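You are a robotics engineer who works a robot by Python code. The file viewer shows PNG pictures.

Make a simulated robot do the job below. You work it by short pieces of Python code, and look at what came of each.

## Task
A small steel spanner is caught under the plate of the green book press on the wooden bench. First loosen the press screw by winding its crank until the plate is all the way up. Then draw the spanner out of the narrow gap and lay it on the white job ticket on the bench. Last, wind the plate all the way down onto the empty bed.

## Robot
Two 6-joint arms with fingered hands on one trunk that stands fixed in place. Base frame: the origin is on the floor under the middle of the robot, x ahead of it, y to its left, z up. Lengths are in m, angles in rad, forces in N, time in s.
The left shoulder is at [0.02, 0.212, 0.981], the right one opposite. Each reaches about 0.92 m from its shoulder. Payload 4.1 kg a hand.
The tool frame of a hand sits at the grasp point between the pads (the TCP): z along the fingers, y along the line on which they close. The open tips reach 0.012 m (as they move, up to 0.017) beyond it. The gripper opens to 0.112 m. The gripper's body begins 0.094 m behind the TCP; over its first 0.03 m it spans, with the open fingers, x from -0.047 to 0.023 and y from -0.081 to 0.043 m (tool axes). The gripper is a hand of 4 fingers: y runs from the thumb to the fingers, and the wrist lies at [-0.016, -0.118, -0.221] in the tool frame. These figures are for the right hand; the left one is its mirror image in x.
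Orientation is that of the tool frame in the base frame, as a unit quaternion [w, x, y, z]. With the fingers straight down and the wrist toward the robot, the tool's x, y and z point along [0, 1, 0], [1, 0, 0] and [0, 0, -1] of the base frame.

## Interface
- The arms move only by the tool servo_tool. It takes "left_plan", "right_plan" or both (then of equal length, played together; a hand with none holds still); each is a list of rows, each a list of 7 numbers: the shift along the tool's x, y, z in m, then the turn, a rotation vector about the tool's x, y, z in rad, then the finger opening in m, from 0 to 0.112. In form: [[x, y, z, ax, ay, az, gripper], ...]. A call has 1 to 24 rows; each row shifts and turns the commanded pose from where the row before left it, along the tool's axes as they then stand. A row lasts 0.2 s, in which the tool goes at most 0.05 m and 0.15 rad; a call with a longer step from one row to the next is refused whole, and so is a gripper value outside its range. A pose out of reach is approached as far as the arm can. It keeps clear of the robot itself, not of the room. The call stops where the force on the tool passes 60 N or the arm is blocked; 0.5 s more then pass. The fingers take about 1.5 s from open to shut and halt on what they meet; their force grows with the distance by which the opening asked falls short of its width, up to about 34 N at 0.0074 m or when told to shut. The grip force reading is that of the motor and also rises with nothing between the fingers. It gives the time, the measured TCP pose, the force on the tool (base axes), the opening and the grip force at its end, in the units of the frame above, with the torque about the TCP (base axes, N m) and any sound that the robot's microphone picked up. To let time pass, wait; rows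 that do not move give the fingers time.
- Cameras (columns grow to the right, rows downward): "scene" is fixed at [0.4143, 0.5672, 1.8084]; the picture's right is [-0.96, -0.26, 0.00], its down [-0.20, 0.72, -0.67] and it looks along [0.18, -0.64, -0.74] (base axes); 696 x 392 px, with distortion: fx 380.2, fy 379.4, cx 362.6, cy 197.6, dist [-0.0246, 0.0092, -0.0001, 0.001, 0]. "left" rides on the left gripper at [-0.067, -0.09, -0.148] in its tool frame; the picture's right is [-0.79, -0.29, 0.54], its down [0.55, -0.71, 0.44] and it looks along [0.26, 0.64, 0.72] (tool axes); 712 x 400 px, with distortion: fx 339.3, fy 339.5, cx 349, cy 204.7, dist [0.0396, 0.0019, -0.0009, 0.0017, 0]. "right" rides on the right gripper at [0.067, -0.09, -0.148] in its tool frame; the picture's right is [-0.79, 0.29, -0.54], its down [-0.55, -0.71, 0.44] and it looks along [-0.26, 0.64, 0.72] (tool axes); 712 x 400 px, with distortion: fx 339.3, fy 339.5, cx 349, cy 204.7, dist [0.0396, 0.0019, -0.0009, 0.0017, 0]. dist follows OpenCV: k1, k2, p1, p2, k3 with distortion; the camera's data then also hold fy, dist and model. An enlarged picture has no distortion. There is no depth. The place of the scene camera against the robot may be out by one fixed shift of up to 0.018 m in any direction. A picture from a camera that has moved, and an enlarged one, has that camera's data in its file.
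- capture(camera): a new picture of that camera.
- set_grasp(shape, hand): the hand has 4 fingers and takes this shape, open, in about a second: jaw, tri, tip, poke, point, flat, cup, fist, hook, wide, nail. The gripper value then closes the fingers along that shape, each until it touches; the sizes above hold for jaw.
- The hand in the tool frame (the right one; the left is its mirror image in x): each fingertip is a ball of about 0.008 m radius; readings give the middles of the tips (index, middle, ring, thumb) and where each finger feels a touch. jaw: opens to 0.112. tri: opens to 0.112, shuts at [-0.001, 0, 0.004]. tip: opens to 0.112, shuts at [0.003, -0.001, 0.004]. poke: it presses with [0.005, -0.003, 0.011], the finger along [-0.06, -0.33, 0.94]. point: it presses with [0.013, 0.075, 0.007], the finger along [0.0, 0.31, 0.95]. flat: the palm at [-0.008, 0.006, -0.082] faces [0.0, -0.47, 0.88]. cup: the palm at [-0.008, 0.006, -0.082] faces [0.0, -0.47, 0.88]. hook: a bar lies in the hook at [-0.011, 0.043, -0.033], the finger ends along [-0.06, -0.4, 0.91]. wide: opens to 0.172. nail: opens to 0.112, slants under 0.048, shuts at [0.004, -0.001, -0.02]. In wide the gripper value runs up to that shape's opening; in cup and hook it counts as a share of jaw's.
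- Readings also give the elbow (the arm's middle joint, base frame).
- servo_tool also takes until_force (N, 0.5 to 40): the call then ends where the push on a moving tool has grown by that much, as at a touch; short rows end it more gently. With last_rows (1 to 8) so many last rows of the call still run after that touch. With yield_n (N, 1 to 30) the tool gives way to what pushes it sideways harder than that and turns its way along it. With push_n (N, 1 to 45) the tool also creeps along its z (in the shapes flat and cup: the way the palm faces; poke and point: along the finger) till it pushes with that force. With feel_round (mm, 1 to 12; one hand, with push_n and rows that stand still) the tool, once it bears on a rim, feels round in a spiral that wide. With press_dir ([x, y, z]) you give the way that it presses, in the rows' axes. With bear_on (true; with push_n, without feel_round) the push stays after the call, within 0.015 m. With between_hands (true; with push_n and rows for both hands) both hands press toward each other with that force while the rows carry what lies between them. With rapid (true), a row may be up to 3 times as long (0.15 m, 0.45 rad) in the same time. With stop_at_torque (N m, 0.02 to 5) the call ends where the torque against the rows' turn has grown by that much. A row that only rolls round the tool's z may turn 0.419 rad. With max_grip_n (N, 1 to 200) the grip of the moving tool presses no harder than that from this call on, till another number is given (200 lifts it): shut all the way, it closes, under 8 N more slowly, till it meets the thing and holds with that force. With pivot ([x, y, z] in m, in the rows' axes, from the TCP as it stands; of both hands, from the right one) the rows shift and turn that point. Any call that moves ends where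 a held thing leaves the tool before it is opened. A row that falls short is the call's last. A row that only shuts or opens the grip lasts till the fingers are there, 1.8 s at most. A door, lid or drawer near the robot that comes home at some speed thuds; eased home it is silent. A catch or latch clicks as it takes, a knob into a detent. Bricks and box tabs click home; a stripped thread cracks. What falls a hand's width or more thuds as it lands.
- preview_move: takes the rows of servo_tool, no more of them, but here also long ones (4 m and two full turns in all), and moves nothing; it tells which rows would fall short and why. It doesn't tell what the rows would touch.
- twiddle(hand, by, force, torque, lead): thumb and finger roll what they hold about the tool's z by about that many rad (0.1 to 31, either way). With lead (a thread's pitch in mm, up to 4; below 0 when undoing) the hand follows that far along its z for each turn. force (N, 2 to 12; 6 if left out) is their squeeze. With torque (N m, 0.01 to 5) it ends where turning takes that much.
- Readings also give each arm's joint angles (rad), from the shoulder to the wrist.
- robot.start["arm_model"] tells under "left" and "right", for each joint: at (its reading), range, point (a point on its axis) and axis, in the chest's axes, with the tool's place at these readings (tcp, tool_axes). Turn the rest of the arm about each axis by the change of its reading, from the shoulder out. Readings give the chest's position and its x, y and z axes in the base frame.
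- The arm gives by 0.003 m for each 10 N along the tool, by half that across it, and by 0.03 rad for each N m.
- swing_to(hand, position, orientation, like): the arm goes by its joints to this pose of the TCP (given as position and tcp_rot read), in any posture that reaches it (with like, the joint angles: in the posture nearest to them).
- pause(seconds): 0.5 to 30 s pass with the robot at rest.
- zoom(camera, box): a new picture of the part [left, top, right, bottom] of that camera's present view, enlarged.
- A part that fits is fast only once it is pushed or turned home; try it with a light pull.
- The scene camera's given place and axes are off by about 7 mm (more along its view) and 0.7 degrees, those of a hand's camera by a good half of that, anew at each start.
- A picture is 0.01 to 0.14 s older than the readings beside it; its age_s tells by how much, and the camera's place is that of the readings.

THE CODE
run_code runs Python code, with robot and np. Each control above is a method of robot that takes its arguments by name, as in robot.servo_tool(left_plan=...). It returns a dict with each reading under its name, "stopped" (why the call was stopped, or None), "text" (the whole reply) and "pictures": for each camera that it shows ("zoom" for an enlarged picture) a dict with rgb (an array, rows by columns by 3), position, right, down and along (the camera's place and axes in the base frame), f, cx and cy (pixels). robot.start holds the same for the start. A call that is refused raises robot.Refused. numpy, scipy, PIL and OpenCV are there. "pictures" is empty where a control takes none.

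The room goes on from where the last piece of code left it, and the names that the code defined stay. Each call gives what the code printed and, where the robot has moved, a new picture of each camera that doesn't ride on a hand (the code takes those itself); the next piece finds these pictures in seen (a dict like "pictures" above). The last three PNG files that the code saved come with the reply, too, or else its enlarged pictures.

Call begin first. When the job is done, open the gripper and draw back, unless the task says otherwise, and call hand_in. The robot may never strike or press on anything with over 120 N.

Request:
begin()

```text
The code runs in /workdir/runs/start0.
clock: 0.0
left_position: [0.2999, 0.1124, 1.289]
left_tcp_rot: [0.0, 0.731, 0.682, 0.001]
left_ft_force: [0.9, 0.3, 0.1]
left_moment: [0.02, 0.04, 0.03]
left_finger_gap: 0.112
left_gripper_force: 0.1
left_shape: jaw
left_fingertips: [[-0.0122, 0.0627, 0.0034], [0.0109, 0.0651, 0.0043], [0.0335, 0.0641, -0.0005], [-0.0003, -0.0641, 0.0018]]
left_joint angles: [-1.155, -0.037, 0.0, 1.527, -0.702, 1.604, 0.927]
left_elbow: [0.029, 0.3208, 1.339]
right_position: [0.3349, -0.2063, 1.3259]
right_tcp_rot: [0.0, 0.73, 0.683, 0.0]
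right_ft_force: [-0.9, -0.2, -0.6]
right_moment: [0.01, -0.02, 0.01]
right_finger_gap: 0.1116
right_gripper_force: 0.1
right_shape: jaw
right_fingertips: [[0.0121, 0.0634, 0.0049], [-0.0103, 0.0635, 0.004], [-0.0337, 0.0633, 0.0005], [-0.0008, -0.064, 0.0022]]
right_joint angles: [-0.948, -0.026, 0.0, 1.29, -0.742, 1.7, 0.728]
right_elbow: [0.0372, -0.3212, 1.3372]
chest position: [0.0005, -0.0004, 0.9805]
chest axes: [[1.0, 0.0, 0.0], [0.0, 1.0, 0.0], [0.0, 0.0, 1.0]]
at 0 s; pictures: scene
```

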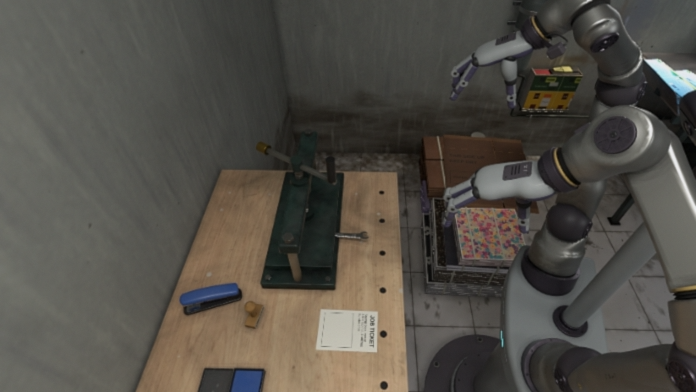

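```python
from PIL import Image
import json
print(robot.start.keys())
print(json.dumps(robot.start["arm_model"], default=lambda o: np.array(o).tolist()))
for k,v in robot.start['pictures'].items():
    print(k, {a:b for a,b in v.items() if a!='rgb'})
z=robot.zoom(camera="scene", box=[230,110,410,310])
print({a:b for a,b in z['pictures']['zoom'].items() if a!='rgb'})
Image.fromarray(z['pictures']['zoom']['rgb']).save('z0.png')
l=robot.capture(camera="left"); r=robot.capture(camera="right")
Image.fromarray(l['pictures']['left']['rgb']).save('l.png')
Image.fromarray(r['pictures']['right']['rgb']).save('r.png')
print({a:b for a,b in l['pictures']['left'].items() if a!='rgb'})
print(l.keys())
```

```text
dict_keys(['stopped', 'text', 'clock', 'left_position', 'left_tcp_rot', 'left_ft_force', 'left_moment', 'left_finger_gap', 'left_gripper_force', 'left_shape', 'left_fingertips', 'left_joint angles', 'left_elbow', 'right_position', 'right_tcp_rot', 'right_ft_force', 'right_moment', 'right_finger_gap', 'right_gripper_force', 'right_shape', 'right_fingertips', 'right_joint angles', 'right_elbow', 'chest position', 'chest axes', 'pictures', 'arm_model'])
{"left": {"at": [-1.15471, -0.03683, 0.0, 1.52664, -0.7018, 1.60448, 0.92677], "range": [[-2.25147, 2.25147], [-1.46608, 2.05949], [0.0, 0.0], [0.03491, 2.56563], [-2.86234, 2.86234], [-2.00713, 2.00713], [-3.00197, 3.00197]], "point": [[0.02, 0.1566, -0.1514], [0.02, 0.2119, 0.0], [0.0183, 0.2537, 0.1035], [0.0291, 0.3205, 0.3578], [0.0642, 0.261, 0.4258], [0.1835, 0.1375, 0.5301], [0.2256, 0.1346, 0.4743]], "axis": [[0.0, 0.3429, 0.9394], [0.9147, 0.3797, -0.1386], [0.0, 0.0, 0.0], [0.9147, 0.3797, -0.1386], [-0.4029, 0.8287, -0.3885], [0.6775, 0.5554, 0.4822], [-0.6015, 0.041, 0.7978]], "slides": [false, false, false, false,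 false, false, false], "tcp": [0.3006, 0.113, 0.3089], "tool_axes": [[0.0682, 0.9977, 0.0001], [0.9977, -0.0682, 0.0014], [0.0014, 0.0, -1.0]]}, "right": {"at": [-0.94719, -0.02601, 0.0, 1.29015, -0.74142, 1.70047, 0.72815], "range": [[-2.25147, 2.25147], [-1.46608, 2.05949], [0.0, 0.0], [0.03491, 2.56563], [-2.86234, 2.86234], [-2.00713, 2.00713], [-3.00197, 3.00197]], "point": [[0.02, -0.1566, -0.1514], [0.02, -0.2119, 0.0], [0.0183, -0.2524, 0.1041], [0.0355, -0.3195, 0.3578], [0.0792, -0.2838, 0.4366], [0.2155, -0.2136, 0.5665], [0.2575, -0.2164, 0.5106]], "axis": [[0.0, 0.3429, -0.9394], [-0.8118, 0.5485, 0.2002], [0.0, 0.0, 0.0], [-0.8118, 0.5485, 0.2002], [0.5567, 0.6235, 0.549], [-0.4796, 0.7808, -0.4004], [0.6006, -0.0405, -0.7985]], "slides": [false, false, false, false, false, false, false], "tcp": [0.3346, -0.205, 0.3452], "tool_axes": [[0.0677, 0.9977, 0.0003], [0.9977, -0.0677, 0.0002], [0.0003, 0.0003, -1.0]]}}
scene {'position': array([0.4143, 0.5672, 1.8084]), 'right': array([-0.9646, -0.2637,  0.    ]), 'down': array([-0.1963,  0.7181, -0.6676]), 'along': array([ 0.1761, -0.644 , -0.7445]), 'f': 380.2, 'cx': 362.6, 'cy': 197.6, 'fy': 379.4, 'dist': array([-0.0246,  0.0092, -0.0001,  0.001 ,  0.    ]), 'model': 'radial', 'age_s': 0.013}
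right {'position': array([ 0.2495, -0.1316,  1.4744]), 'right': array([ 0.2322, -0.81  ,  0.5386]), 'down': array([-0.747 , -0.5032, -0.4347]), 'along': array([ 0.6231, -0.3013, -0.7218]), 'f': 339.3, 'cx': 349.0, 'cy': 204.7, 'fy': 339.5, 'dist': array([ 0.0396,  0.0019, -0.0009,  0.0017,  0.    ]), 'model': 'radial', 'age_s': 0.026}
left {'position': array([0.206 , 0.053 , 1.4381]), 'right': array([-0.3385, -0.7715, -0.5387]), 'down': array([-0.6715,  0.5992, -0.436 ]), 'along': array([ 0.6591,  0.2142, -0.721 ]), 'f': 339.3, 'cx': 349.0, 'cy': 204.7, 'fy': 339.5, 'dist': array([ 0.0396,  0.0019, -0.0009,  0.0017,  0.    ]), 'model': 'radial', 'age_s': 0.033}
{'position': array([0.4143, 0.5672, 1.8084]), 'right': array([-0.9646, -0.2637,  0.    ]), 'down': array([-0.1963,  0.7181, -0.6676]), 'along': array([ 0.1761, -0.644 , -0.7445]), 'f': 735.0, 'cx': 431.0, 'cy': 170.4, 'age_s': 0.013}
{'position': array([0.206 , 0.053 , 1.4381]), 'right': array([-0.3385, -0.7715, -0.5387]), 'down': array([-0.6715,  0.5992, -0.436 ]), 'along': array([ 0.6591,  0.2142, -0.721 ]), 'f': 339.3, 'cx': 349.0, 'cy': 204.7, 'fy': 339.5, 'dist': array([ 0.0396,  0.0019, -0.0009,  0.0017,  0.    ]), 'model': 'radial', 'age_s': 0.033}
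dict_keys(['stopped', 'text', 'taken', 'pictures'])
at 0 s; pictures: z0.png, l.png, r.png
```

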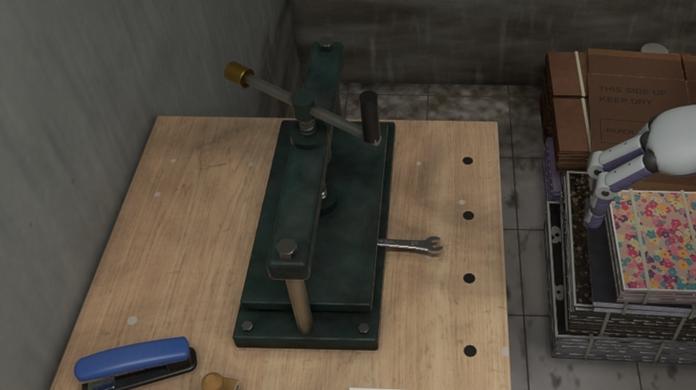

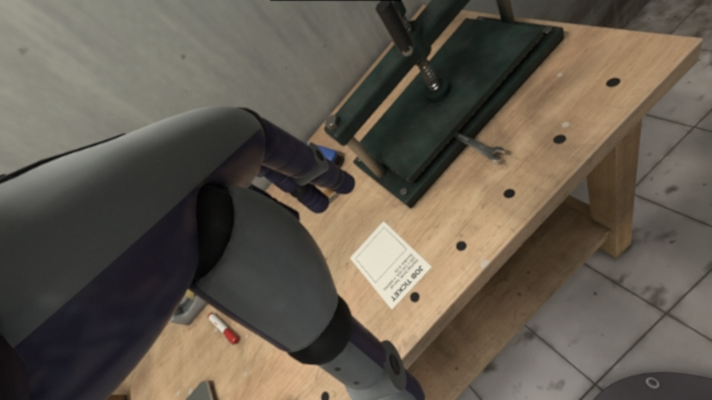

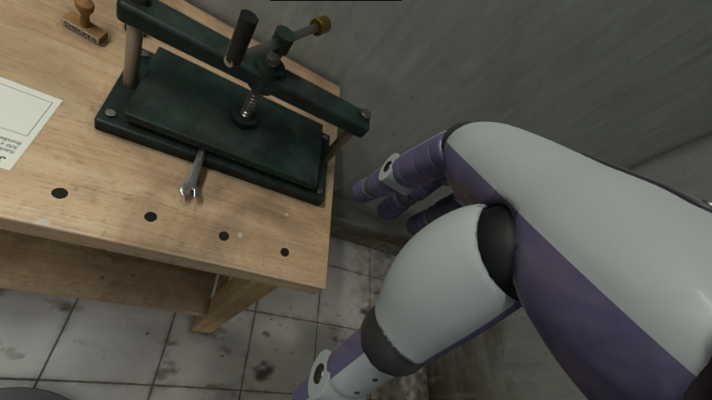

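```python
import cv2
from scipy.spatial.transform import Rotation as Rot
def cam(p): return {a:b for a,b in p.items() if a!='rgb'}
def ray(p,u,v):
    fy=p.get('fy',p['f'])
    if 'dist' in p:
        K=np.array([[p['f'],0,p['cx']],[0,fy,p['cy']],[0,0,1]])
        x,y=cv2.undistortPoints(np.array([[[u,v]]],float),K,np.array(p['dist'],float))[0,0]
    else:
        x=(u-p['cx'])/p['f']; y=(v-p['cy'])/fy
    d=np.array(p['right'])*x+np.array(p['down'])*y+np.array(p['along'])
    return np.array(p['position']), d/np.linalg.norm(d)
def proj(p,X):
    d=np.array(X)-p['position']
    c=np.array([d@p['right'],d@p['down'],d@p['along']])
    fy=p.get('fy',p['f'])
    K=np.array([[p['f'],0,p['cx']],[0,fy,p['cy']],[0,0,1]])
    return cv2.projectPoints(c.reshape(1,3),np.zeros(3),np.zeros(3),K,np.array(p.get('dist',np.zeros(5)),float))[0][0,0]
def tri(*obs):
    A=np.zeros((3,3));b=np.zeros(3);R=[]
    for p,u,v in obs:
        o,d=ray(p,u,v);M=np.eye(3)-np.outer(d,d);A+=M;b+=M@o;R.append((o,M))
    X=np.linalg.solve(A,b)
    return X.round(4),[round(float(np.linalg.norm(M@(X-o))),4) for o,M in R]
def onz(p,u,v,z):
    o,d=ray(p,u,v); return (o+d*(z-o[2])/d[2]).round(4)
def zm(c,box,name):
    p=robot.zoom(camera=c,box=box)['pictures']['zoom']; Image.fromarray(p['rgb']).save(name); return p
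def cap(c,name):
    p=robot.capture(camera=c)['pictures'][c]; Image.fromarray(p['rgb']).save(name); return p
L0=l['pictures']['left'];R0=r['pictures']['right'];S0=robot.start['pictures']['scene']
zs=zm('scene',[240,120,380,250],'a.png')
zl=zm('left',[320,0,580,210],'b.png')
zr=zm('right',[90,0,390,210],'c.png')
print(zs['rgb'].shape, zl['rgb'].shape)
```

```text
(390, 696, 3) (398, 712, 3)
at 0 s; pictures: a.png, b.png, c.png
```

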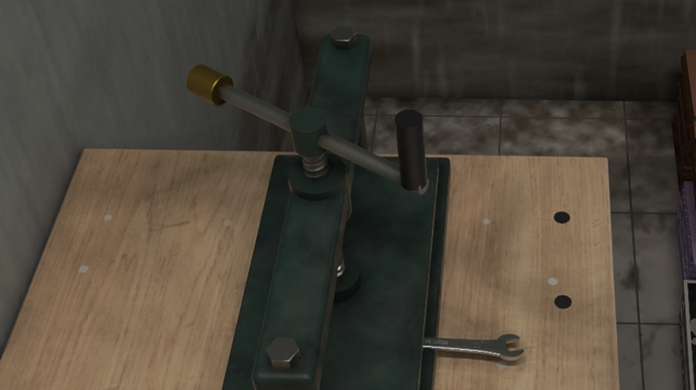

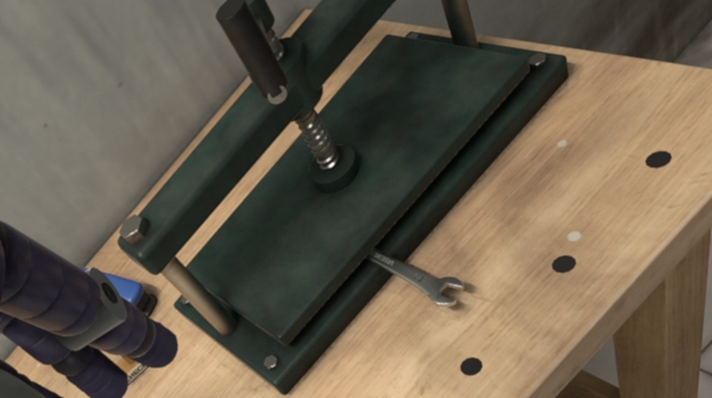

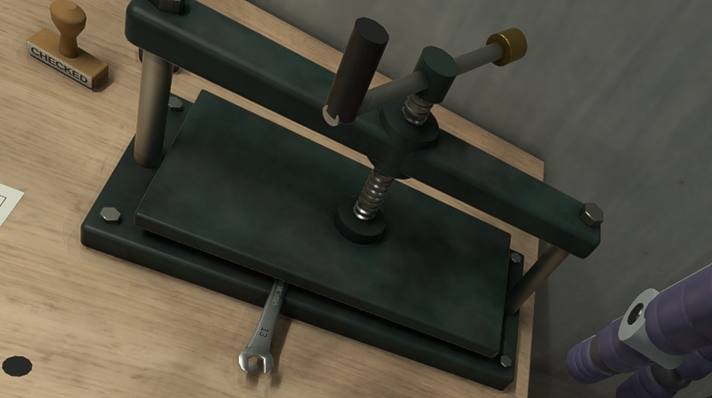

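```python
print('handle top', tri((zs,409,117),(zl,231,10),(zr,372,30)))
print('handle top sr', tri((zs,409,117),(zr,372,30)))
print('handle top lr', tri((zl,231,10),(zr,372,30)))
print('hub top', tri((zs,309,118),(zr,439,59)))
print('brass', tri((zs,206,82),(zr,508,46)))
print('rod end', tri((zs,421,187),(zl,277,96),(zr,331,116)))
print('bolt near', tri((zs,283,350),(zl,132,226)))
print('bolt far', tri((zs,344,35),(zr,593,212)))
print('spanner jaw', tri((zs,507,348),(zl,443,291),(zr,257,357)))
print('spanner jaw lr', tri((zl,443,291),(zr,257,357)))
print('spanner at plate', tri((zs,425,343),(zl,372,255),(zr,281,283)))
print('base bolt near', tri((zl,271,361),(zr,110,214)))
print('base bolt far', tri((zl,538,59),(zr,506,361)))
print('hole', tri((S0,382,253),(L0,510,193),(R0,60,193)))
print('hole', tri((S0,381.5,220),(L0,559,139),(R0,151,217)))
print('hole', tri((S0,381.5,192),(L0,613,82),(R0,224,236)))
print('plate corner', tri((zl,281,335),(zr,135,212)))
print('plate corner far', tri((zl,531,55),(zr,499,349)))
```

```text
handle top (array([ 0.6584, -0.0435,  1.2064]), [0.0056, 0.0038, 0.0029])
handle top sr (array([ 0.6582, -0.0456,  1.2073]), [0.0039, 0.0039])
handle top lr (array([ 0.6644, -0.0418,  1.2003]), [0.0011, 0.0011])
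hub top (array([ 0.7628, -0.078 ,  1.1532]), [0.0034, 0.0034])
brass (array([ 0.8802, -0.1157,  1.1359]), [0.0031, 0.0031])
rod end (array([ 0.6515, -0.0409,  1.1335]), [0.005, 0.0031, 0.0032])
bolt near (array([0.716 , 0.1141, 1.0884]), [0.0049, 0.0049])
bolt far (array([ 0.8124, -0.2711,  1.0862]), [0.0021, 0.0021])
spanner jaw (array([ 0.5855, -0.0719,  0.8946]), [0.0035, 0.0021, 0.0014])
spanner jaw lr (array([ 0.5855, -0.0711,  0.8919]), [0.0002, 0.0002])
spanner at plate (array([ 0.6643, -0.0494,  0.9054]), [0.0023, 0.0027, 0.001])
base bolt near (array([0.6375, 0.0983, 0.8992]), [0.0005, 0.0005])
base bolt far (array([ 0.7309, -0.2921,  0.9074]), [0.0019, 0.0019])
hole (array([0.4746, 0.0083, 0.9677]), [0.0384, 0.0396, 0.04])
hole (array([ 0.4984, -0.0893,  0.973 ]), [0.04, 0.0367, 0.0393])
hole (array([ 0.5227, -0.1872,  0.9743]), [0.0398, 0.0353, 0.0386])
plate corner (array([0.6291, 0.0729, 0.9332]), [0.0006, 0.0006])
plate corner far (array([ 0.7089, -0.2702,  0.942 ]), [0.0002, 0.0002])
at 0 s; pictures: none, as the robot has not moved
```

```python
from scipy.optimize import least_squares
AM=robot.start['arm_model']; CH=np.array([0,0,0.9805])
def fk(h,q,pts=False):
    m=AM[h]; R=np.eye(3); t=np.zeros(3); P=[]
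    for i in range(7):
        a=np.array(m['axis'][i]); p=np.array(m['point'][i])
        P.append(R@p+t+CH)
        if np.linalg.norm(a)<.5: continue
        Ri=Rot.from_rotvec(a/np.linalg.norm(a)*(q[i]-m['at'][i])).as_matrix()
        t=R@(p-Ri@p)+t; R=R@Ri
    T=R@np.array(m['tcp'])+t+CH; Rt=R@np.array(m['tool_axes']).T
    return (T,Rt,np.array(P)) if pts else (T,Rt)
idx=[0,1,3,4,5,6]
def ik(h,X,Rm,q0=None):
    m=AM[h]; q0=np.array(m['at'] if q0 is None else q0,float); rg=np.array(m['range'])[idx]
    def f(x):
        q=np.zeros(7); q[idx]=x; T,R=fk(h,q)
        return np.r_[T-X,0.3*Rot.from_matrix(R@Rm.T).as_rotvec()]
    s=least_squares(f,np.clip(q0[idx],rg[:,0]+1e-4,rg[:,1]-1e-4),bounds=(rg[:,0],rg[:,1]))
    q=np.zeros(7); q[idx]=s.x
    return q,np.linalg.norm(s.fun)
def q2R(q): return Rot.from_quat([q[1],q[2],q[3],q[0]]).as_matrix()
def R2q(R):
    x=Rot.from_matrix(R).as_quat(); return [x[3],x[0],x[1],x[2]]
np.set_printoptions(precision=4,suppress=True,linewidth=150)
for h in ['left','right']:
    q=np.array(AM[h]['at']); 
    for e in [0.035,0.2,0.4,0.6]:
        q[3]=e
        T,R,P=fk(h,q,True); print(h,e,np.linalg.norm(P[5]-P[1]), np.linalg.norm(T-P[5]), R.T@(P[5]-T), R.T@(P[6]-T),R.T@(P[4]-T))
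```

```text
left 0.035 0.6580234035901301 0.25147982026397275 [ 0.0165 -0.1182 -0.2214] [ 0.0165 -0.0761 -0.1655] [ 0.1315 -0.2458 -0.1172]
left 0.2 0.6646357942506156 0.25147982026397264 [ 0.0165 -0.1182 -0.2214] [ 0.0165 -0.0761 -0.1655] [ 0.1315 -0.2458 -0.1172]
left 0.4 0.6667142129167416 0.25147982026397264 [ 0.0165 -0.1182 -0.2214] [ 0.0165 -0.0761 -0.1655] [ 0.1315 -0.2458 -0.1172]
left 0.6 0.6622688377098065 0.25147982026397275 [ 0.0165 -0.1182 -0.2214] [ 0.0165 -0.0761 -0.1655] [ 0.1315 -0.2458 -0.1172]
right 0.035 0.6579920782891079 0.2514606529857107 [-0.0166 -0.1182 -0.2213] [-0.0165 -0.0761 -0.1654] [-0.0959 -0.2495 -0.0915]
right 0.2 0.664787030039518 0.25146065298571074 [-0.0166 -0.1182 -0.2213] [-0.0165 -0.0761 -0.1654] [-0.0959 -0.2495 -0.0915]
right 0.4 0.6670818083294574 0.25146065298571074 [-0.0166 -0.1182 -0.2213] [-0.0165 -0.0761 -0.1654] [-0.0959 -0.2495 -0.0915]
right 0.6 0.6628452660413834 0.2514606529857106 [-0.0166 -0.1182 -0.2213] [-0.0165 -0.0761 -0.1654] [-0.0959 -0.2495 -0.0915]
at 0 s; pictures: none, as the robot has not moved
```

```python
def HS(yaw,pitch,roll=0,hand='right'):
    # handshake pose; yaw: azimuth of tool z, pitch: down
    if hand=='right': B=np.array([[0,0,1],[0,-1,0],[1,0,0]]).T
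    else: B=np.array([[0,0,-1],[0,1,0],[1,0,0]]).T
    return Rot.from_euler('ZYX',[yaw,pitch,roll],degrees=True).as_matrix()@B
C=np.array([0.765,-0.078]);Rr=0.11
for z in [1.19,1.23]:
  for yaw in [15,25,35,45]:
    for pitch in [0,8,15]:
        out=[];q=None
        for a in range(180,541,45):
            X=np.r_[C+Rr*np.array([np.cos(np.radians(a)),np.sin(np.radians(a))]),z]
            q,e=ik('right',X,HS(yaw,pitch),q); out.append((round(e,3),round(q[3],2)))
        print(z,yaw,pitch,[(float(a),float(b)) for a,b in out],q.round(2))
```

```text
1.19 15 0 [(0.14, 1.4), (0.133, 1.44), (0.106, 1.07), (0.035, 0.03), (0.001, 0.2), (0.0, 0.18), (0.037, 0.03), (0.1, 0.03), (0.152, 0.03)] [-0.65  1.4   0.    0.03 -1.59  1.31  2.71]
1.19 15 8 [(0.105, 1.48), (0.098, 1.51), (0.073, 1.21), (0.031, 0.75), (0.006, 0.43), (0.004, 0.43), (0.037, 0.63), (0.086, 1.1), (0.105, 1.48)] [-0.6   0.57  0.    1.48 -1.61  1.07  3.  ]
1.19 15 15 [(0.075, 1.54), (0.067, 1.56), (0.043, 1.3), (0.007, 0.93), (0.016, 0.44), (0.014, 0.43), (0.016, 0.87), (0.057, 1.22), (0.075, 1.54)] [-0.6   0.55  0.    1.54 -1.6   1.08  3.  ]
1.19 25 0 [(0.137, 1.57), (0.128, 1.55), (0.105, 1.22), (0.061, 0.5), (0.007, 0.03), (0.013, 0.03), (0.061, 0.03), (0.127, 0.03), (0.176, 0.03)] [-0.63  1.32  0.    0.03 -1.39  1.17  2.51]
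1.19 25 8 [(0.102, 1.62), (0.094, 1.61), (0.072, 1.31), (0.037, 0.89), (0.007, 0.62), (0.013, 0.62), (0.052, 0.89), (0.09, 1.33), (0.102, 1.62)] [-0.53  0.45  0.    1.62 -1.67  0.82  3.  ]
1.19 25 15 [(0.071, 1.67), (0.063, 1.65), (0.042, 1.38), (0.011, 1.03), (0.002, 0.44), (0.0, 0.67), (0.026, 1.05), (0.059, 1.41), (0.071, 1.67)] [-0.53  0.45  0.    1.67 -1.67  0.84  3.  ]
1.19 35 0 [(0.0, 1.75), (0.0, 1.71), (0.0, 1.37), (0.0, 0.82), (0.0, 0.4), (0.0, 0.55), (0.0, 1.06), (0.0, 1.5), (0.0, 1.75)] [-0.51  0.45  0.    1.75  0.78 -0.82  0.62]
1.19 35 8 [(0.096, 1.69), (0.088, 1.64), (0.067, 1.33), (0.035, 0.94), (0.011, 0.7), (0.021, 0.75), (0.058, 1.06), (0.088, 1.46), (0.096, 1.69)] [-0.44  0.38  0.    1.69 -1.74  0.57  3.  ]
1.19 35 15 [(0.066, 1.73), (0.058, 1.68), (0.039, 1.4), (0.01, 1.06), (0.0, 0.68), (0.0, 0.88), (0.029, 1.17), (0.058, 1.52), (0.066, 1.73)] [-0.44  0.38  0.    1.73 -1.76  0.6   3.  ]
1.19 45 0 [(0.0, 1.81), (0.0, 1.76), (0.0, 1.44), (0.0, 0.85), (0.006, 0.58), (0.0, 0.58), (0.0, 1.12), (0.0, 1.57), (0.0, 1.81)] [-0.44  0.42  0.    1.81  0.51 -0.67  0.83]
1.19 45 8 [(0.0, 1.69), (0.0, 1.62), (0.0, 1.22), (0.024, 0.83), (0.007, 0.72), (0.021, 0.8), (0.056, 1.14), (0.084, 1.52), (0.091, 1.71)] [-0.34  0.35  0.    1.71 -1.81  0.31  3.  ]
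1.19 45 15 [(0.0, 1.56), (0.0, 1.44), (0.014, 1.27), (0.017, 0.77), (0.012, 0.27), (0.0, 0.36), (0.0, 0.92), (0.0, 1.35), (0.0, 1.56)] [-0.39  0.37  0.    1.56  1.28 -0.36 -0.13]
1.23 15 0 [(0.121, 1.37), (0.114, 1.41), (0.088, 1.06), (0.023, 0.03), (0.01, 0.3), (0.008, 0.28), (0.025, 0.03), (0.087, 0.03), (0.137, 0.03)] [-0.67  1.33  0.    0.03 -1.55  1.29  2.62]
1.23 15 8 [(0.086, 1.46), (0.079, 1.48), (0.055, 1.2), (0.015, 0.78), (0.018, 0.43), (0.016, 0.43), (0.021, 0.7), (0.067, 1.1), (0.086, 1.46)] [-0.62  0.55  0.    1.46 -1.63  1.09  3.  ]
1.23 15 15 [(0.056, 1.51), (0.048, 1.53), (0.026, 1.28), (0.0, 0.81), (0.03, 0.44), (0.027, 0.44), (0.0, 0.88), (0.039, 1.22), (0.056, 1.51)] [-0.62  0.53  0.    1.51 -1.61  1.1   3.  ]
1.23 25 0 [(0.118, 1.53), (0.11, 1.52), (0.087, 1.19), (0.045, 0.64), (0.0, 0.14), (0.001, 0.03), (0.048, 0.03), (0.112, 0.03), (0.159, 0.03)] [-0.65  1.24  0.    0.03 -1.34  1.16  2.41]
1.23 25 8 [(0.083, 1.59), (0.075, 1.58), (0.054, 1.29), (0.02, 0.9), (0.004, 0.43), (0.0, 0.6), (0.035, 0.91), (0.071, 1.31), (0.083, 1.59)] [-0.55  0.44  0.    1.59 -1.68  0.84  3.  ]
1.23 25 15 [(0.052, 1.64), (0.045, 1.62), (0.025, 1.36), (0.0, 0.96), (0.016, 0.44), (0.01, 0.44), (0.009, 1.05), (0.041, 1.39), (0.052, 1.64)] [-0.55  0.43  0.    1.64 -1.68  0.86  3.  ]
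1.23 35 0 [(0.0, 1.65), (0.0, 1.6), (0.0, 1.24), (0.0, 0.68), (0.001, 0.07), (0.0, 0.38), (0.0, 0.94), (0.0, 1.4), (0.0, 1.65)] [-0.52  0.41  0.    1.65  0.91 -0.73  0.45]
1.23 35 8 [(0.078, 1.66), (0.07, 1.61), (0.05, 1.31), (0.018, 0.94), (0.0, 0.62), (0.005, 0.77), (0.04, 1.06), (0.07, 1.43), (0.078, 1.66)] [-0.46  0.36  0.    1.66 -1.74  0.58  3.  ]
1.23 35 15 [(0.047, 1.7), (0.04, 1.65), (0.022, 1.38), (0.0, 0.99), (0.011, 0.46), (0.0, 0.45), (0.012, 1.16), (0.039, 1.49), (0.047, 1.7)] [-0.47  0.36  0.    1.7  -1.76  0.61  3.  ]
1.23 45 0 [(0.0, 1.7), (0.0, 1.64), (0.0, 1.31), (0.014, 0.81), (0.011, 0.43), (0.0, 0.47), (0.0, 0.99), (0.0, 1.46), (0.0, 1.7)] [-0.45  0.37  0.    1.7   0.66 -0.54  0.66]
1.23 45 8 [(0.0, 1.55), (0.0, 1.44), (0.016, 1.18), (0.013, 0.83), (0.003, 0.52), (0.005, 0.81), (0.039, 1.13), (0.066, 1.49), (0.072, 1.68)] [-0.36  0.33  0.    1.68 -1.81  0.32  3.  ]
1.23 45 15 [(0.043, 1.72), (0.036, 1.63), (0.017, 1.33), (0.0, 0.8), (0.016, 0.45), (0.0, 0.55), (0.012, 1.21), (0.036, 1.54), (0.043, 1.72)] [-0.37  0.32  0.    1.72 -1.85  0.36  3.  ]
at 0 s; pictures: none, as the robot has not moved
```

```python
for z in [1.19,1.23]:
  for yaw in [20,28,35,42]:
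    for pitch in [0,8,15]:
        out=[];q=np.array([-0.51,0.45,0,1.75,0.78,-0.82,0.62])
        for a in range(180,541,30):
            X=np.r_[C+Rr*np.array([np.cos(np.radians(a)),np.sin(np.radians(a))]),z]
            q,e=ik('right',X,HS(yaw,pitch),q); out.append(np.r_[e,q]); q[3]=max(q[3],0.9)
        out=np.array(out)
        print(z,yaw,pitch,'emax %.3f'%out[:,0].max(),'q3 %.2f'%out[:,4].min(),'q4',out[:,5].min().round(2),out[:,5].max().round(2),'q5',out[:,6].min().round(2),out[:,6].max().round(2),'q6',out[:,7].min().round(2),out[:,7].max().round(2))
```

```text
1.19 20 0 emax 0.005 q3 0.03 q4 0.92 1.77 q5 -1.11 -0.59 q6 -0.65 0.47
1.19 20 8 emax 0.014 q3 0.03 q4 1.16 1.94 q5 -1.04 -0.6 q6 -0.89 0.19
1.19 20 15 emax 0.024 q3 0.03 q4 1.37 2.11 q5 -1.02 -0.63 q6 -1.12 -0.07
1.19 28 0 emax 0.000 q3 0.31 q4 0.76 1.71 q5 -0.97 -0.41 q6 -0.52 0.58
1.19 28 8 emax 0.002 q3 0.03 q4 1.06 2.2 q5 -0.88 -0.4 q6 -1.11 0.24
1.19 28 15 emax 0.013 q3 0.04 q4 1.33 2.27 q5 -0.84 -0.44 q6 -1.26 -0.08
1.19 35 0 emax 0.000 q3 0.40 q4 0.57 1.86 q5 -0.84 -0.23 q6 -0.65 0.73
1.19 35 8 emax 0.000 q3 0.24 q4 0.93 2.36 q5 -0.73 -0.21 q6 -1.24 0.32
1.19 35 15 emax 0.009 q3 0.07 q4 1.3 2.52 q5 -0.68 -0.26 q6 -1.48 -0.09
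1.19 42 0 emax 0.000 q3 0.46 q4 0.26 2.61 q5 -0.72 0.06 q6 -1.38 0.98
1.19 42 8 emax 0.005 q3 0.32 q4 0.69 2.86 q5 -0.57 0.05 q6 -1.73 0.5
1.19 42 15 emax 0.009 q3 0.11 q4 1.29 2.86 q5 -0.54 0.0 q6 -1.81 -0.11
1.23 20 0 emax 0.017 q3 0.03 q4 1.03 1.83 q5 -1.07 -0.58 q6 -0.73 0.33
1.23 20 8 emax 0.027 q3 0.03 q4 1.28 2.08 q5 -1.02 -0.6 q6 -1.05 0.02
1.23 20 15 emax 0.038 q3 0.03 q4 1.49 2.16 q5 -1.02 -0.66 q6 -1.19 -0.23
1.23 28 0 emax 0.005 q3 0.03 q4 0.91 2.1 q5 -0.91 -0.39 q6 -0.96 0.41
1.23 28 8 emax 0.015 q3 0.03 q4 1.23 2.23 q5 -0.85 -0.4 q6 -1.16 0.04
1.23 28 15 emax 0.027 q3 0.04 q4 1.49 2.41 q5 -0.84 -0.46 q6 -1.41 -0.27
1.23 35 0 emax 0.001 q3 0.07 q4 0.74 2.43 q5 -0.77 -0.22 q6 -1.25 0.54
1.23 35 8 emax 0.011 q3 0.06 q4 1.17 2.51 q5 -0.68 -0.23 q6 -1.41 0.06
1.23 35 15 emax 0.024 q3 0.06 q4 1.51 2.66 q5 -0.75 -0.29 q6 -1.64 -0.33
1.23 42 0 emax 0.005 q3 0.24 q4 0.47 2.86 q5 -0.63 0.06 q6 -1.65 0.79
1.23 42 8 emax 0.011 q3 0.11 q4 1.1 2.86 q5 -0.51 0.05 q6 -1.73 0.1
1.23 42 15 emax 0.023 q3 0.11 q4 1.59 2.86 q5 -0.57 -0.1 q6 -1.81 -0.44
at 0 s; pictures: none, as the robot has not moved
```

```python
ST=dict(robot.start)
def upd(r):
    global ST
    for k,v in r.items():
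        if k not in('pictures',): ST[k]=v
    return r
def pose(h): return np.array(ST[h+'_position']), q2R(ST[h+'_tcp_rot'])
def show(h):
    print(h,'pos',np.array(ST[h+'_position']),'F',np.array(ST[h+'_ft_force']),'M',np.array(ST[h+'_moment']),'gap',ST[h+'_finger_gap'],'gf',ST[h+'_gripper_force'],'q',np.array(ST[h+'_joint angles']),'stopped',ST.get('stopped'))
X=np.array([0.50,-0.15,1.25]);Rm=HS(30,0)
q,e=ik('right',X,Rm,[-0.51,0.45,0,1.75,0.78,-0.82,0.62]);print(q,e,fk('right',q,True)[2])
try:
    r=upd(robot.swing_to(hand='right',position=X.tolist(),orientation=R2q(Rm),like=q.tolist()))
    print(r['text'])
except robot.Refused as ex: print('ref',ex)
R1=cap('right','a.png')
```

```text
[-0.6539 -0.0181  0.      2.1014  1.0609 -0.9204  0.3579] 9.333846875264843e-12 [[ 0.02   -0.1566  0.8291]
 [ 0.02   -0.2119  0.9805]
 [ 0.0184 -0.2513  1.085 ]
 [ 0.0434 -0.3228  1.3369]
 [ 0.1198 -0.2637  1.3453]
 [ 0.2492 -0.1583  1.2334]
 [ 0.3187 -0.1668  1.2335]]
clock: 3.9
left_position: [0.2998, 0.1124, 1.289]
left_tcp_rot: [0.0, 0.731, 0.682, 0.001]
left_ft_force: [0.1, -1.0, 0.1]
left_moment: [-0.03, -0.02, -0.02]
left_finger_gap: 0.112
left_gripper_force: 0.0
left_shape: jaw
left_fingertips: [[-0.0122, 0.0627, 0.0034], [0.0109, 0.0651, 0.0043], [0.0335, 0.0641, -0.0005], [-0.0003, -0.0641, 0.0018]]
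left_joint angles: [-1.155, -0.037, 0.0, 1.527, -0.702, 1.604, 0.927]
left_elbow: [0.029, 0.3208, 1.339]
right_position: [0.499, -0.1502, 1.2504]
right_tcp_rot: [-0.181, 0.682, 0.183, 0.685]
right_ft_force: [1.4, 0.2, -0.4]
right_moment: [-0.03, 0.01, 0.0]
right_finger_gap: 0.1116
right_gripper_force: 0.1
right_shape: jaw
right_fingertips: [[0.0121, 0.0634, 0.0049], [-0.0103, 0.0635, 0.004], [-0.0337, 0.0633, 0.0005], [-0.0008, -0.064, 0.0022]]
right_joint angles: [-0.656, -0.017, 0.0, 2.107, 1.054, -0.927, 0.365]
right_elbow: [0.0427, -0.3209, 1.3355]
chest position: [0.0005, -0.0004, 0.9805]
chest axes: [[1.0, 0.0, 0.0], [0.0, 1.0, 0.0], [0.0, 0.0, 1.0]]
at 4 s; pictures: scene, a.png
```

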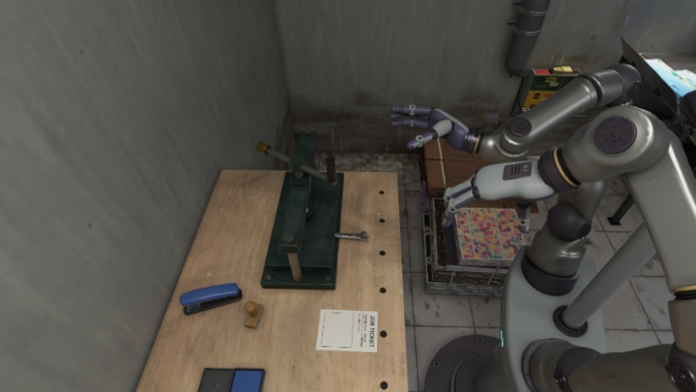

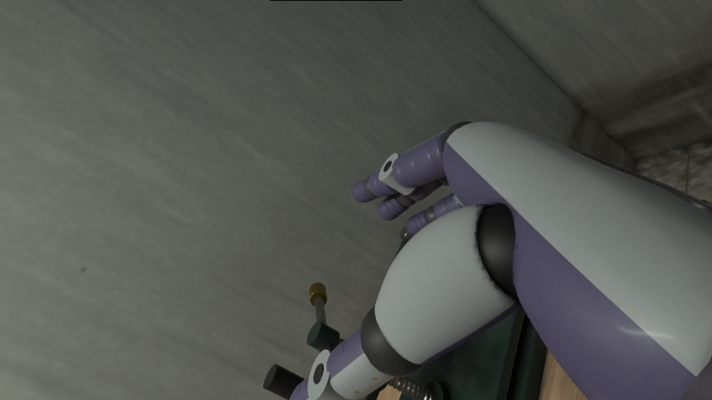

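```python
GR={'left':0.112,'right':0.112}
def rows_for(X0,R0,wps,step=0.03,astep=0.1):
    rows=[];X,R=np.array(X0,float),R0.copy()
    for X1,R1,g in wps:
        X1=np.array(X1,float); rv=Rot.from_matrix(R.T@R1).as_rotvec()
        n=max(1,int(np.ceil(max(np.linalg.norm(X1-X)/step,np.linalg.norm(rv)/astep)-1e-9)))
        d=(X1-X)/n
        for i in range(n):
            rows.append([*map(float,R.T@d),*map(float,rv/n),float(g)])
            R=R@Rot.from_rotvec(rv/n).as_matrix()
        X=X1
    return rows
def play(h,rows,**kw):
    r=None
    for i in range(0,len(rows),24):
        r=upd(robot.servo_tool(**{h+'_plan':rows[i:i+24]},**kw))
        if r['stopped']: print('STOPPED',r['stopped']); break
    return r
def move(h,X=None,R=None,g=None,step=0.03,astep=0.1,**kw):
    X0,R0=pose(h)
    if g is not None: GR[h]=g
    return play(h,rows_for(X0,R0,[(X0 if X is None else X,R0 if R is None else R,GR[h])],step,astep),**kw)
def prev(h,X,R):
    X0,R0=pose(h)
    return robot.preview_move(**{h+'_plan':rows_for(X0,R0,[(X,R,GR[h])],0.05,0.15)})['text']
XL,RL=pose('left')
Rn=Rot.from_euler('z',-35,degrees=True).as_matrix()@RL
Rn=Rot.from_euler('y',-15,degrees=True).as_matrix()@Rn
Xn=np.array([0.50,0.24,1.22])
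print(ik('left',Xn,Rn))
print(prev('left',Xn,Rn))
def campose(h,X,R):
    s=-1 if h=='left' else 1
    base=L0 if h=='left' else R0
    Xs,Rs=np.array(robot.start[h+'_position']),q2R(robot.start[h+'_tcp_rot'])
    p=cam(base); T=R@Rs.T
    p['position']=X+T@(base['position']-Xs)
    for k in('right','down','along'): p[k]=T@base[k]
    return p
p=campose('left',Xn,Rn);print(p['position'])
for P in [(0.66,-0.04,1.2),(0.763,-0.078,1.15),(0.88,-0.11,1.13),(0.585,-0.07,0.89)]: print(proj(p,P))
```

```text
(array([-0.2971,  0.0832,  0.    ,  1.3579, -0.0807,  0.966 , -0.5565]), np.float64(2.7915923728625124e-12))
every row is in reach
left fingertips at the last pose, as now bent (base frame): [[0.542, 0.192, 1.227], [0.556, 0.209, 1.231], [0.569, 0.227, 1.239], [0.453, 0.281, 1.205]]
[0.3542 0.2452 1.3353]
[394.738   13.1784]
[380.0685  46.7614]
[353.7345  60.2881]
[579.4981 144.3624]
at 4 s; pictures: scene
```

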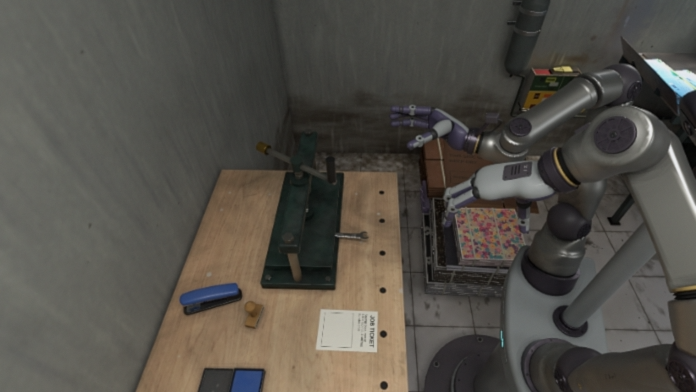

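```python
Rn=Rot.from_euler('z',-45,degrees=True).as_matrix()@Rot.from_euler('y',-25,degrees=True).as_matrix()@RL
Xn=np.array([0.52,0.20,1.17])
print(ik('left',Xn,Rn))
p=campose('left',Xn,Rn);print(p['position'])
for P in [(0.66,-0.04,1.2),(0.763,-0.078,1.15),(0.88,-0.11,1.13),(0.585,-0.07,0.89)]: print(proj(p,P))
t=prev('left',Xn,Rn);print(t)
if t.startswith('every'):
    move('left',Xn,Rn); show('left')
    L1=cap('left','a.png')
```

```text
(array([-0.0882,  0.1513,  0.    ,  1.4082,  0.5352,  0.8953, -1.0999]), np.float64(2.2392006447862232e-11))
[0.3733 0.2627 1.2654]
[363.6973  85.2676]
[352.5072 125.6038]
[329.2336 142.744 ]
[549.1671 234.162 ]
every row is in reach
left fingertips at the last pose, as now bent (base frame): [[0.55, 0.148, 1.193], [0.568, 0.163, 1.194], [0.584, 0.179, 1.199], [0.484, 0.244, 1.142]]
left pos [0.5198 0.2021 1.169 ] F [ 0.5 -0.7 -0.5] M [-0.01  0.05  0.  ] gap 0.1117 gf 0.1 q [-0.077  0.15   0.     1.408  0.553  0.902 -1.115] stopped None
at 6 s; pictures: scene, a.png
```

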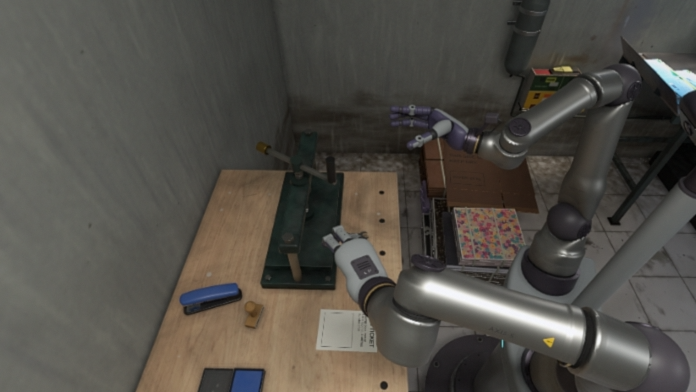

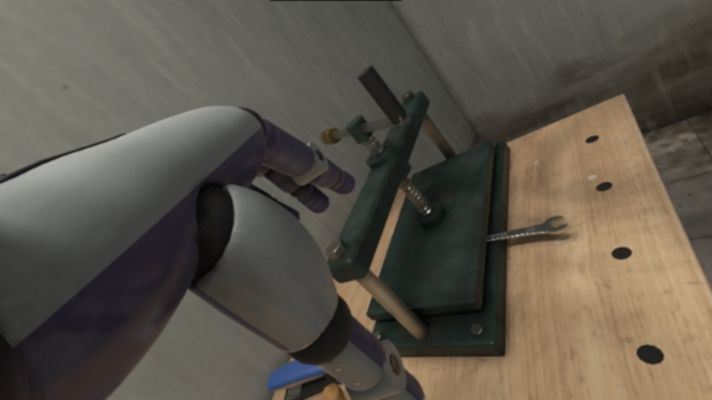

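```python
zl1=zm('left',[300,55,460,185],'a.png')
zl2=zm('left',[440,180,600,280],'b.png')
zr1=zm('right',[240,270,400,400],'c.png')
```

```text
at 6 s; pictures: a.png, b.png, c.png
```

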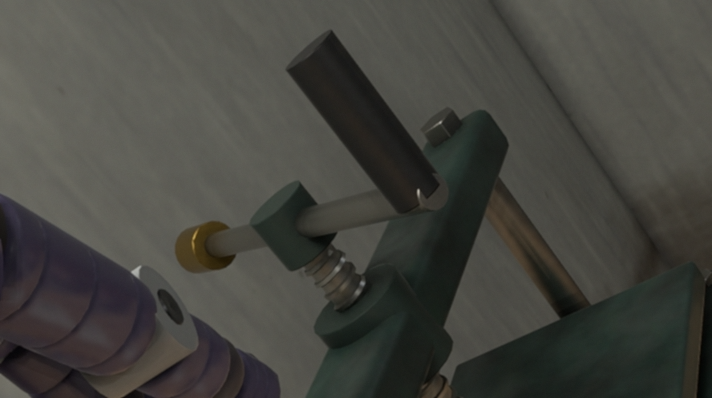

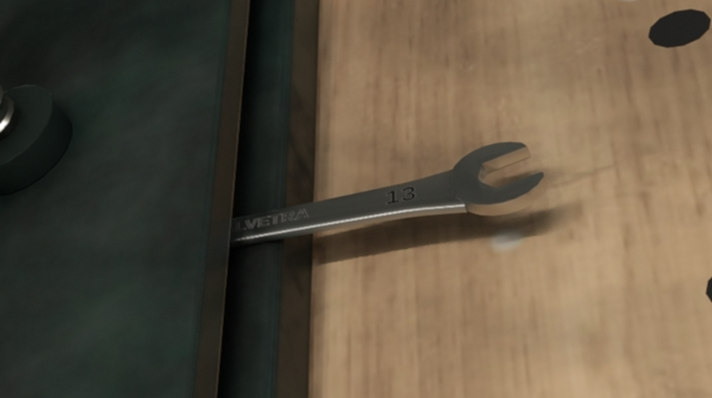

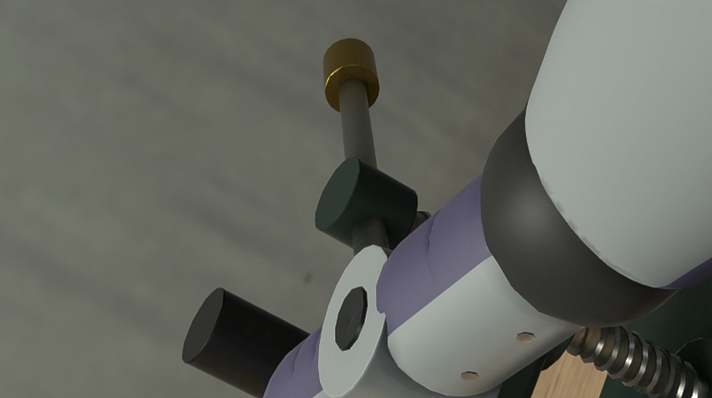

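```python
print('handle top', tri((zl1,309,50),(zr1,203,326),(zr,372,30),(zl,231,10)))
print('handle top', tri((zl1,309,50),(zr1,203,326)))
print('handle top', tri((zr,372,30),(zr1,203,326)))
print('hub top', tri((zl1,275,203),(zr1,337,194),(zr,439,59)))
print('hub top', tri((zr1,337,194),(zr,439,59)))
print('brass', tri((zl1,204,247),(zr1,351,74),(zr,508,46)))
print('rod end', tri((zl1,433,195),(zl,277,96),(zr,331,116)))
print('bolt far', tri((zl1,438,119),(zr,593,212)))
print('bolt near', tri((L1,334,247),(zl,132,226)))
print('spanner jaw root', tri((zl2,479,176),(zl,441,290),(zr,258,355)))
for a,b,c,d in [((651,354),(461,246),None,0),((622,253),(510,193),(60,193),0),((604,186),(559,139),(151,217),0),((592,139),(613,82),(224,236),0)]:
    print('hole',tri((L1,*a),(L0,*b)))
print('hole',tri((L1,651,354),(L0,461,246),(R0,60,193)))
print('hole',tri((L1,622,253),(L0,510,193),(R0,151,217)))
print('hole',tri((L1,604,186),(L0,559,139),(R0,224,236)))
print('hole',tri((L1,592,139),(L0,613,82),(R0,285,252)))
```

```text
handle top (array([ 0.6475, -0.042 ,  1.2108]), [0.0028, 0.0013, 0.0037, 0.0041])
handle top (array([ 0.6461, -0.042 ,  1.2119]), [0.0018, 0.0018])
handle top (array([ 0.644 , -0.0446,  1.2115]), [0.0019, 0.0019])
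hub top (array([ 0.7505, -0.0758,  1.1568]), [0.0012, 0.0024, 0.0018])
hub top (array([ 0.7551, -0.0752,  1.1538]), [0.0019, 0.0019])
brass (array([ 0.8628, -0.1121,  1.1413]), [0.0017, 0.0035, 0.0027])
rod end (array([ 0.6394, -0.0399,  1.1409]), [0.0019, 0.0044, 0.0036])
bolt far (array([ 0.7956, -0.2658,  1.0968]), [0.001, 0.001])
bolt near (array([0.6975, 0.1152, 1.0973]), [0.0005, 0.0005])
spanner jaw root (array([ 0.5756, -0.0702,  0.9106]), [0.0016, 0.0038, 0.0029])
hole (array([0.4766, 0.0726, 0.8868]), [0.0002, 0.0002])
hole (array([ 0.5065, -0.0436,  0.8857]), [0.0007, 0.0007])
hole (array([ 0.5339, -0.1548,  0.8914]), [0.001, 0.001])
hole (array([ 0.5631, -0.27  ,  0.8911]), [0.0014, 0.0014])
hole (array([0.4803, 0.0701, 0.8806]), [0.0023, 0.0027, 0.0033])
hole (array([ 0.5092, -0.0464,  0.8815]), [0.0019, 0.0019, 0.002])
hole (array([ 0.5372, -0.1603,  0.8853]), [0.0019, 0.0031, 0.0022])
hole (array([ 0.5658, -0.2754,  0.8865]), [0.0018, 0.0028, 0.0017])
at 6 s; pictures: none, as the robot has not moved
```

```python
OBS={ # name: list of (camera id, pic, u, v)
'htop':[('l',zl1,309,50),('r',zr1,203,326),('r',zr,372,30),('l',zl,231,10),('s',zs,409,117)],
'hub':[('l',zl1,275,203),('r',zr1,337,194),('r',zr,439,59),('s',zs,309,118)],
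'brass':[('l',zl1,204,247),('r',zr1,351,74),('r',zr,508,46),('s',zs,206,82)],
'rodend':[('l',zl1,433,195),('l',zl,277,96),('r',zr,331,116),('s',zs,421,187)],
'boltfar':[('l',zl1,438,119),('r',zr,593,211),('s',zs,344,34)],
'boltnear':[('l',L1,334,247),('l',zl,131,225),('s',zs,283,350)],
'sproot':[('l',zl2,479,176),('l',zl,441,290),('r',zr,258,355),('s',zs,506,347)],
'h0':[('l',L1,651,354),('l',L0,461,246),('r',R0,60,193),('s',S0,383,290.5),('r',zr,17,365),('l',zl,471,366)][:4],
'h1':[('l',L1,622,253),('l',L0,510,193),('r',R0,151,217),('s',S0,382,253),('l',zl,471,366)],
'h2':[('l',L1,604,186),('l',L0,559,139),('r',R0,224,236),('s',zs,563,302),('l',zl,564,264),('l',zl2,680,28)],
'h3':[('l',L1,592,139),('l',L0,613,82),('r',R0,285,252),('s',zs,562,217),('l',zl,658,159)],
'bbnear':[('l',zl,271,361),('r',zr,110,213),('l',L1,476,329)],
'bbfar':[('l',zl,538,59),('r',zr,506,360)],
}
def corr(p,o):
    p=cam(p); B=np.array([p['right'],p['down'],p['along']]).T
    B2=B@Rot.from_rotvec(o[3:]).as_matrix()
    p['position']=np.array(p['position'])+B@o[:3]
    p['right'],p['down'],p['along']=B2.T
    return p
def BA(OBS):
    names=list(OBS); X0=[tri(*[(p,u,v) for c,p,u,v in OBS[n]])[0] for n in names]
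    ci={'l':0,'r':1,'s':2}
    sig=np.r_[[.003,.003,.004,.005,.005,.005]*2,[.01,.01,.012,.009,.009,.009]]
    def f(x):
        o=x[:18].reshape(3,6); P=x[18:].reshape(-1,3); res=list(x[:18]/sig)
        for n,X in zip(names,P):
            for c,p,u,v in OBS[n]:
                pc=corr(p,o[ci[c]]); s=max(1.0,p['f']/339*0.5)
                res+=list((proj(pc,X)-[u,v])/s)
        return np.array(res)
    s=least_squares(f,np.r_[np.zeros(18),np.ravel(X0)],loss='soft_l1')
    o=s.x[:18].reshape(3,6);P=dict(zip(names,s.x[18:].reshape(-1,3)))
    print('rms',np.sqrt(np.mean(f(s.x)[18:]**2)), 'max',np.abs(f(s.x)[18:]).max())
    return dict(l=o[0],r=o[1],s=o[2]),P
OFF,PT=BA(OBS)
for k in OFF: print(k,OFF[k])
for k in PT: print(k,PT[k])
print('radius',np.linalg.norm((PT['htop']-PT['hub'])[:2]))
```

```text
rms 0.44552358334563064 max 1.862873591760092
l [ 0.0022 -0.0001 -0.0032  0.0004 -0.0057  0.0097]
r [-0.0014 -0.0007 -0.0061  0.001  -0.0059 -0.0016]
s [ 0.0104  0.0077  0.0084  0.0046  0.0041 -0.0014]
htop [ 0.6419 -0.0397  1.214 ]
hub [ 0.7449 -0.0717  1.1603]
brass [ 0.8567 -0.1074  1.1454]
rodend [ 0.6343 -0.0369  1.1435]
boltfar [ 0.7895 -0.2581  1.0998]
boltnear [0.6993 0.1146 1.0979]
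sproot [ 0.5719 -0.0656  0.9135]
h0 [0.4767 0.0746 0.8845]
h1 [ 0.5062 -0.0412  0.8839]
h2 [ 0.5346 -0.1561  0.8847]
h3 [ 0.5633 -0.2709  0.8861]
bbnear [0.6209 0.0986 0.9203]
bbfar [ 0.7137 -0.2809  0.9229]
radius 0.10788159845585762
at 6 s; pictures: none, as the robot has not moved
```

```python
C=np.array([0.7447,-0.0717]);Rr=0.108
for z in [1.198,1.228]:
  for yaw in [24,28,32,36]:
    for pitch,roll in [(10,0),(12,-5),(14,-8)]:
        out=[];q=np.array([-0.51,0.45,0,1.75,0.78,-0.82,0.62]);Rm=HS(yaw,pitch,roll)
        for a in range(180,541,20):
            X=np.r_[C+Rr*np.array([np.cos(np.radians(a)),np.sin(np.radians(a))]),z]
            q,e=ik('right',X,Rm,q); out.append(np.r_[e,q]); q[3]=max(q[3],0.9)
        out=np.array(out)
        w=X+Rm@np.array([-0.0166,-0.1182,-0.2213]); k=X+Rm@np.array([-0.052,0.05,-0.09])
        print(z,yaw,pitch,roll,'emax %.3f'%out[:,0].max(),'q3 %.2f'%out[:,4].min(),'q4',out[:,5].min().round(2),out[:,5].max().round(2),'q5',out[:,6].min().round(2),out[:,6].max().round(2),'wrist z %.3f knuckle %.3f'%(w[2],k[2]))
```

```text
1.198 24 10 0 emax 0.000 q3 0.17 q4 1.2 1.93 q5 -0.98 -0.54 wrist z 1.220 knuckle 1.162
1.198 24 12 -5 emax 0.000 q3 0.23 q4 1.15 1.87 q5 -0.98 -0.53 wrist z 1.218 knuckle 1.170
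1.198 24 14 -8 emax 0.000 q3 0.22 q4 1.15 1.88 q5 -0.97 -0.52 wrist z 1.220 knuckle 1.177
1.198 28 10 0 emax 0.000 q3 0.33 q4 1.16 1.95 q5 -0.89 -0.44 wrist z 1.220 knuckle 1.162
1.198 28 12 -5 emax 0.000 q3 0.35 q4 1.1 1.91 q5 -0.9 -0.43 wrist z 1.218 knuckle 1.170
1.198 28 14 -8 emax 0.000 q3 0.35 q4 1.1 1.92 q5 -0.89 -0.42 wrist z 1.220 knuckle 1.177
1.198 32 10 0 emax 0.000 q3 0.40 q4 1.11 2.04 q5 -0.81 -0.34 wrist z 1.220 knuckle 1.162
1.198 32 12 -5 emax 0.000 q3 0.42 q4 1.05 2.0 q5 -0.81 -0.33 wrist z 1.218 knuckle 1.170
1.198 32 14 -8 emax 0.000 q3 0.42 q4 1.05 2.02 q5 -0.8 -0.32 wrist z 1.220 knuckle 1.177
1.198 36 10 0 emax 0.000 q3 0.46 q4 1.05 2.18 q5 -0.72 -0.23 wrist z 1.220 knuckle 1.162
1.198 36 12 -5 emax 0.000 q3 0.47 q4 0.98 2.15 q5 -0.72 -0.22 wrist z 1.218 knuckle 1.170
1.198 36 14 -8 emax 0.000 q3 0.46 q4 0.98 2.17 q5 -0.71 -0.21 wrist z 1.220 knuckle 1.177
1.228 24 10 0 emax 0.009 q3 0.03 q4 1.3 2.11 q5 -0.97 -0.54 wrist z 1.250 knuckle 1.192
1.228 24 12 -5 emax 0.007 q3 0.03 q4 1.26 2.1 q5 -0.97 -0.53 wrist z 1.248 knuckle 1.200
1.228 24 14 -8 emax 0.007 q3 0.03 q4 1.26 2.11 q5 -0.96 -0.52 wrist z 1.250 knuckle 1.207
1.228 28 10 0 emax 0.004 q3 0.04 q4 1.28 2.24 q5 -0.88 -0.44 wrist z 1.250 knuckle 1.192
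1.228 28 12 -5 emax 0.002 q3 0.04 q4 1.23 2.17 q5 -0.88 -0.43 wrist z 1.248 knuckle 1.200
1.228 28 14 -8 emax 0.003 q3 0.04 q4 1.23 2.2 q5 -0.87 -0.42 wrist z 1.250 knuckle 1.207
1.228 32 10 0 emax 0.000 q3 0.09 q4 1.26 2.27 q5 -0.79 -0.34 wrist z 1.250 knuckle 1.192
1.228 32 12 -5 emax 0.000 q3 0.18 q4 1.2 2.23 q5 -0.78 -0.32 wrist z 1.248 knuckle 1.200
1.228 32 14 -8 emax 0.000 q3 0.16 q4 1.21 2.26 q5 -0.78 -0.32 wrist z 1.250 knuckle 1.207
1.228 36 10 0 emax 0.000 q3 0.25 q4 1.24 2.4 q5 -0.69 -0.23 wrist z 1.250 knuckle 1.192
1.228 36 12 -5 emax 0.000 q3 0.28 q4 1.17 2.38 q5 -0.69 -0.22 wrist z 1.248 knuckle 1.200
1.228 36 14 -8 emax 0.000 q3 0.26 q4 1.18 2.41 q5 -0.68 -0.21 wrist z 1.250 knuckle 1.207
at 6 s; pictures: none, as the robot has not moved
```

```python
RG=HS(32,13,-6)
H0=np.array([0.642,-0.0397,1.198])
dz=np.array([np.cos(np.radians(32)),np.sin(np.radians(32)),0])
Xp=H0-0.05*dz
print(prev('right',Xp,RG))
move('right',Xp,RG,g=0.08); show('right')
R2=cap('right','a.png'); L2=cap('left','b.png')
print(proj(corr(R2,OFF['r']),PT['htop']),proj(corr(R2,OFF['r']),PT['hub']))
```

```text
every row is in reach
right fingertips at the last pose, as now bent (base frame): [[0.639, -0.115, 1.216], [0.636, -0.12, 1.194], [0.63, -0.127, 1.173], [0.566, -0.013, 1.193]]
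right pos [ 0.5977 -0.0665  1.2004] F [ 0.6 -0.6  0.6] M [0.   0.01 0.02] gap 0.0805 gf 0.1 q [-0.614  0.316  0.     1.77   1.166 -0.817  0.07 ] stopped None
[282.7421 272.097 ] [321.0496 252.2745]
at 8 s; pictures: scene, a.png, b.png
```

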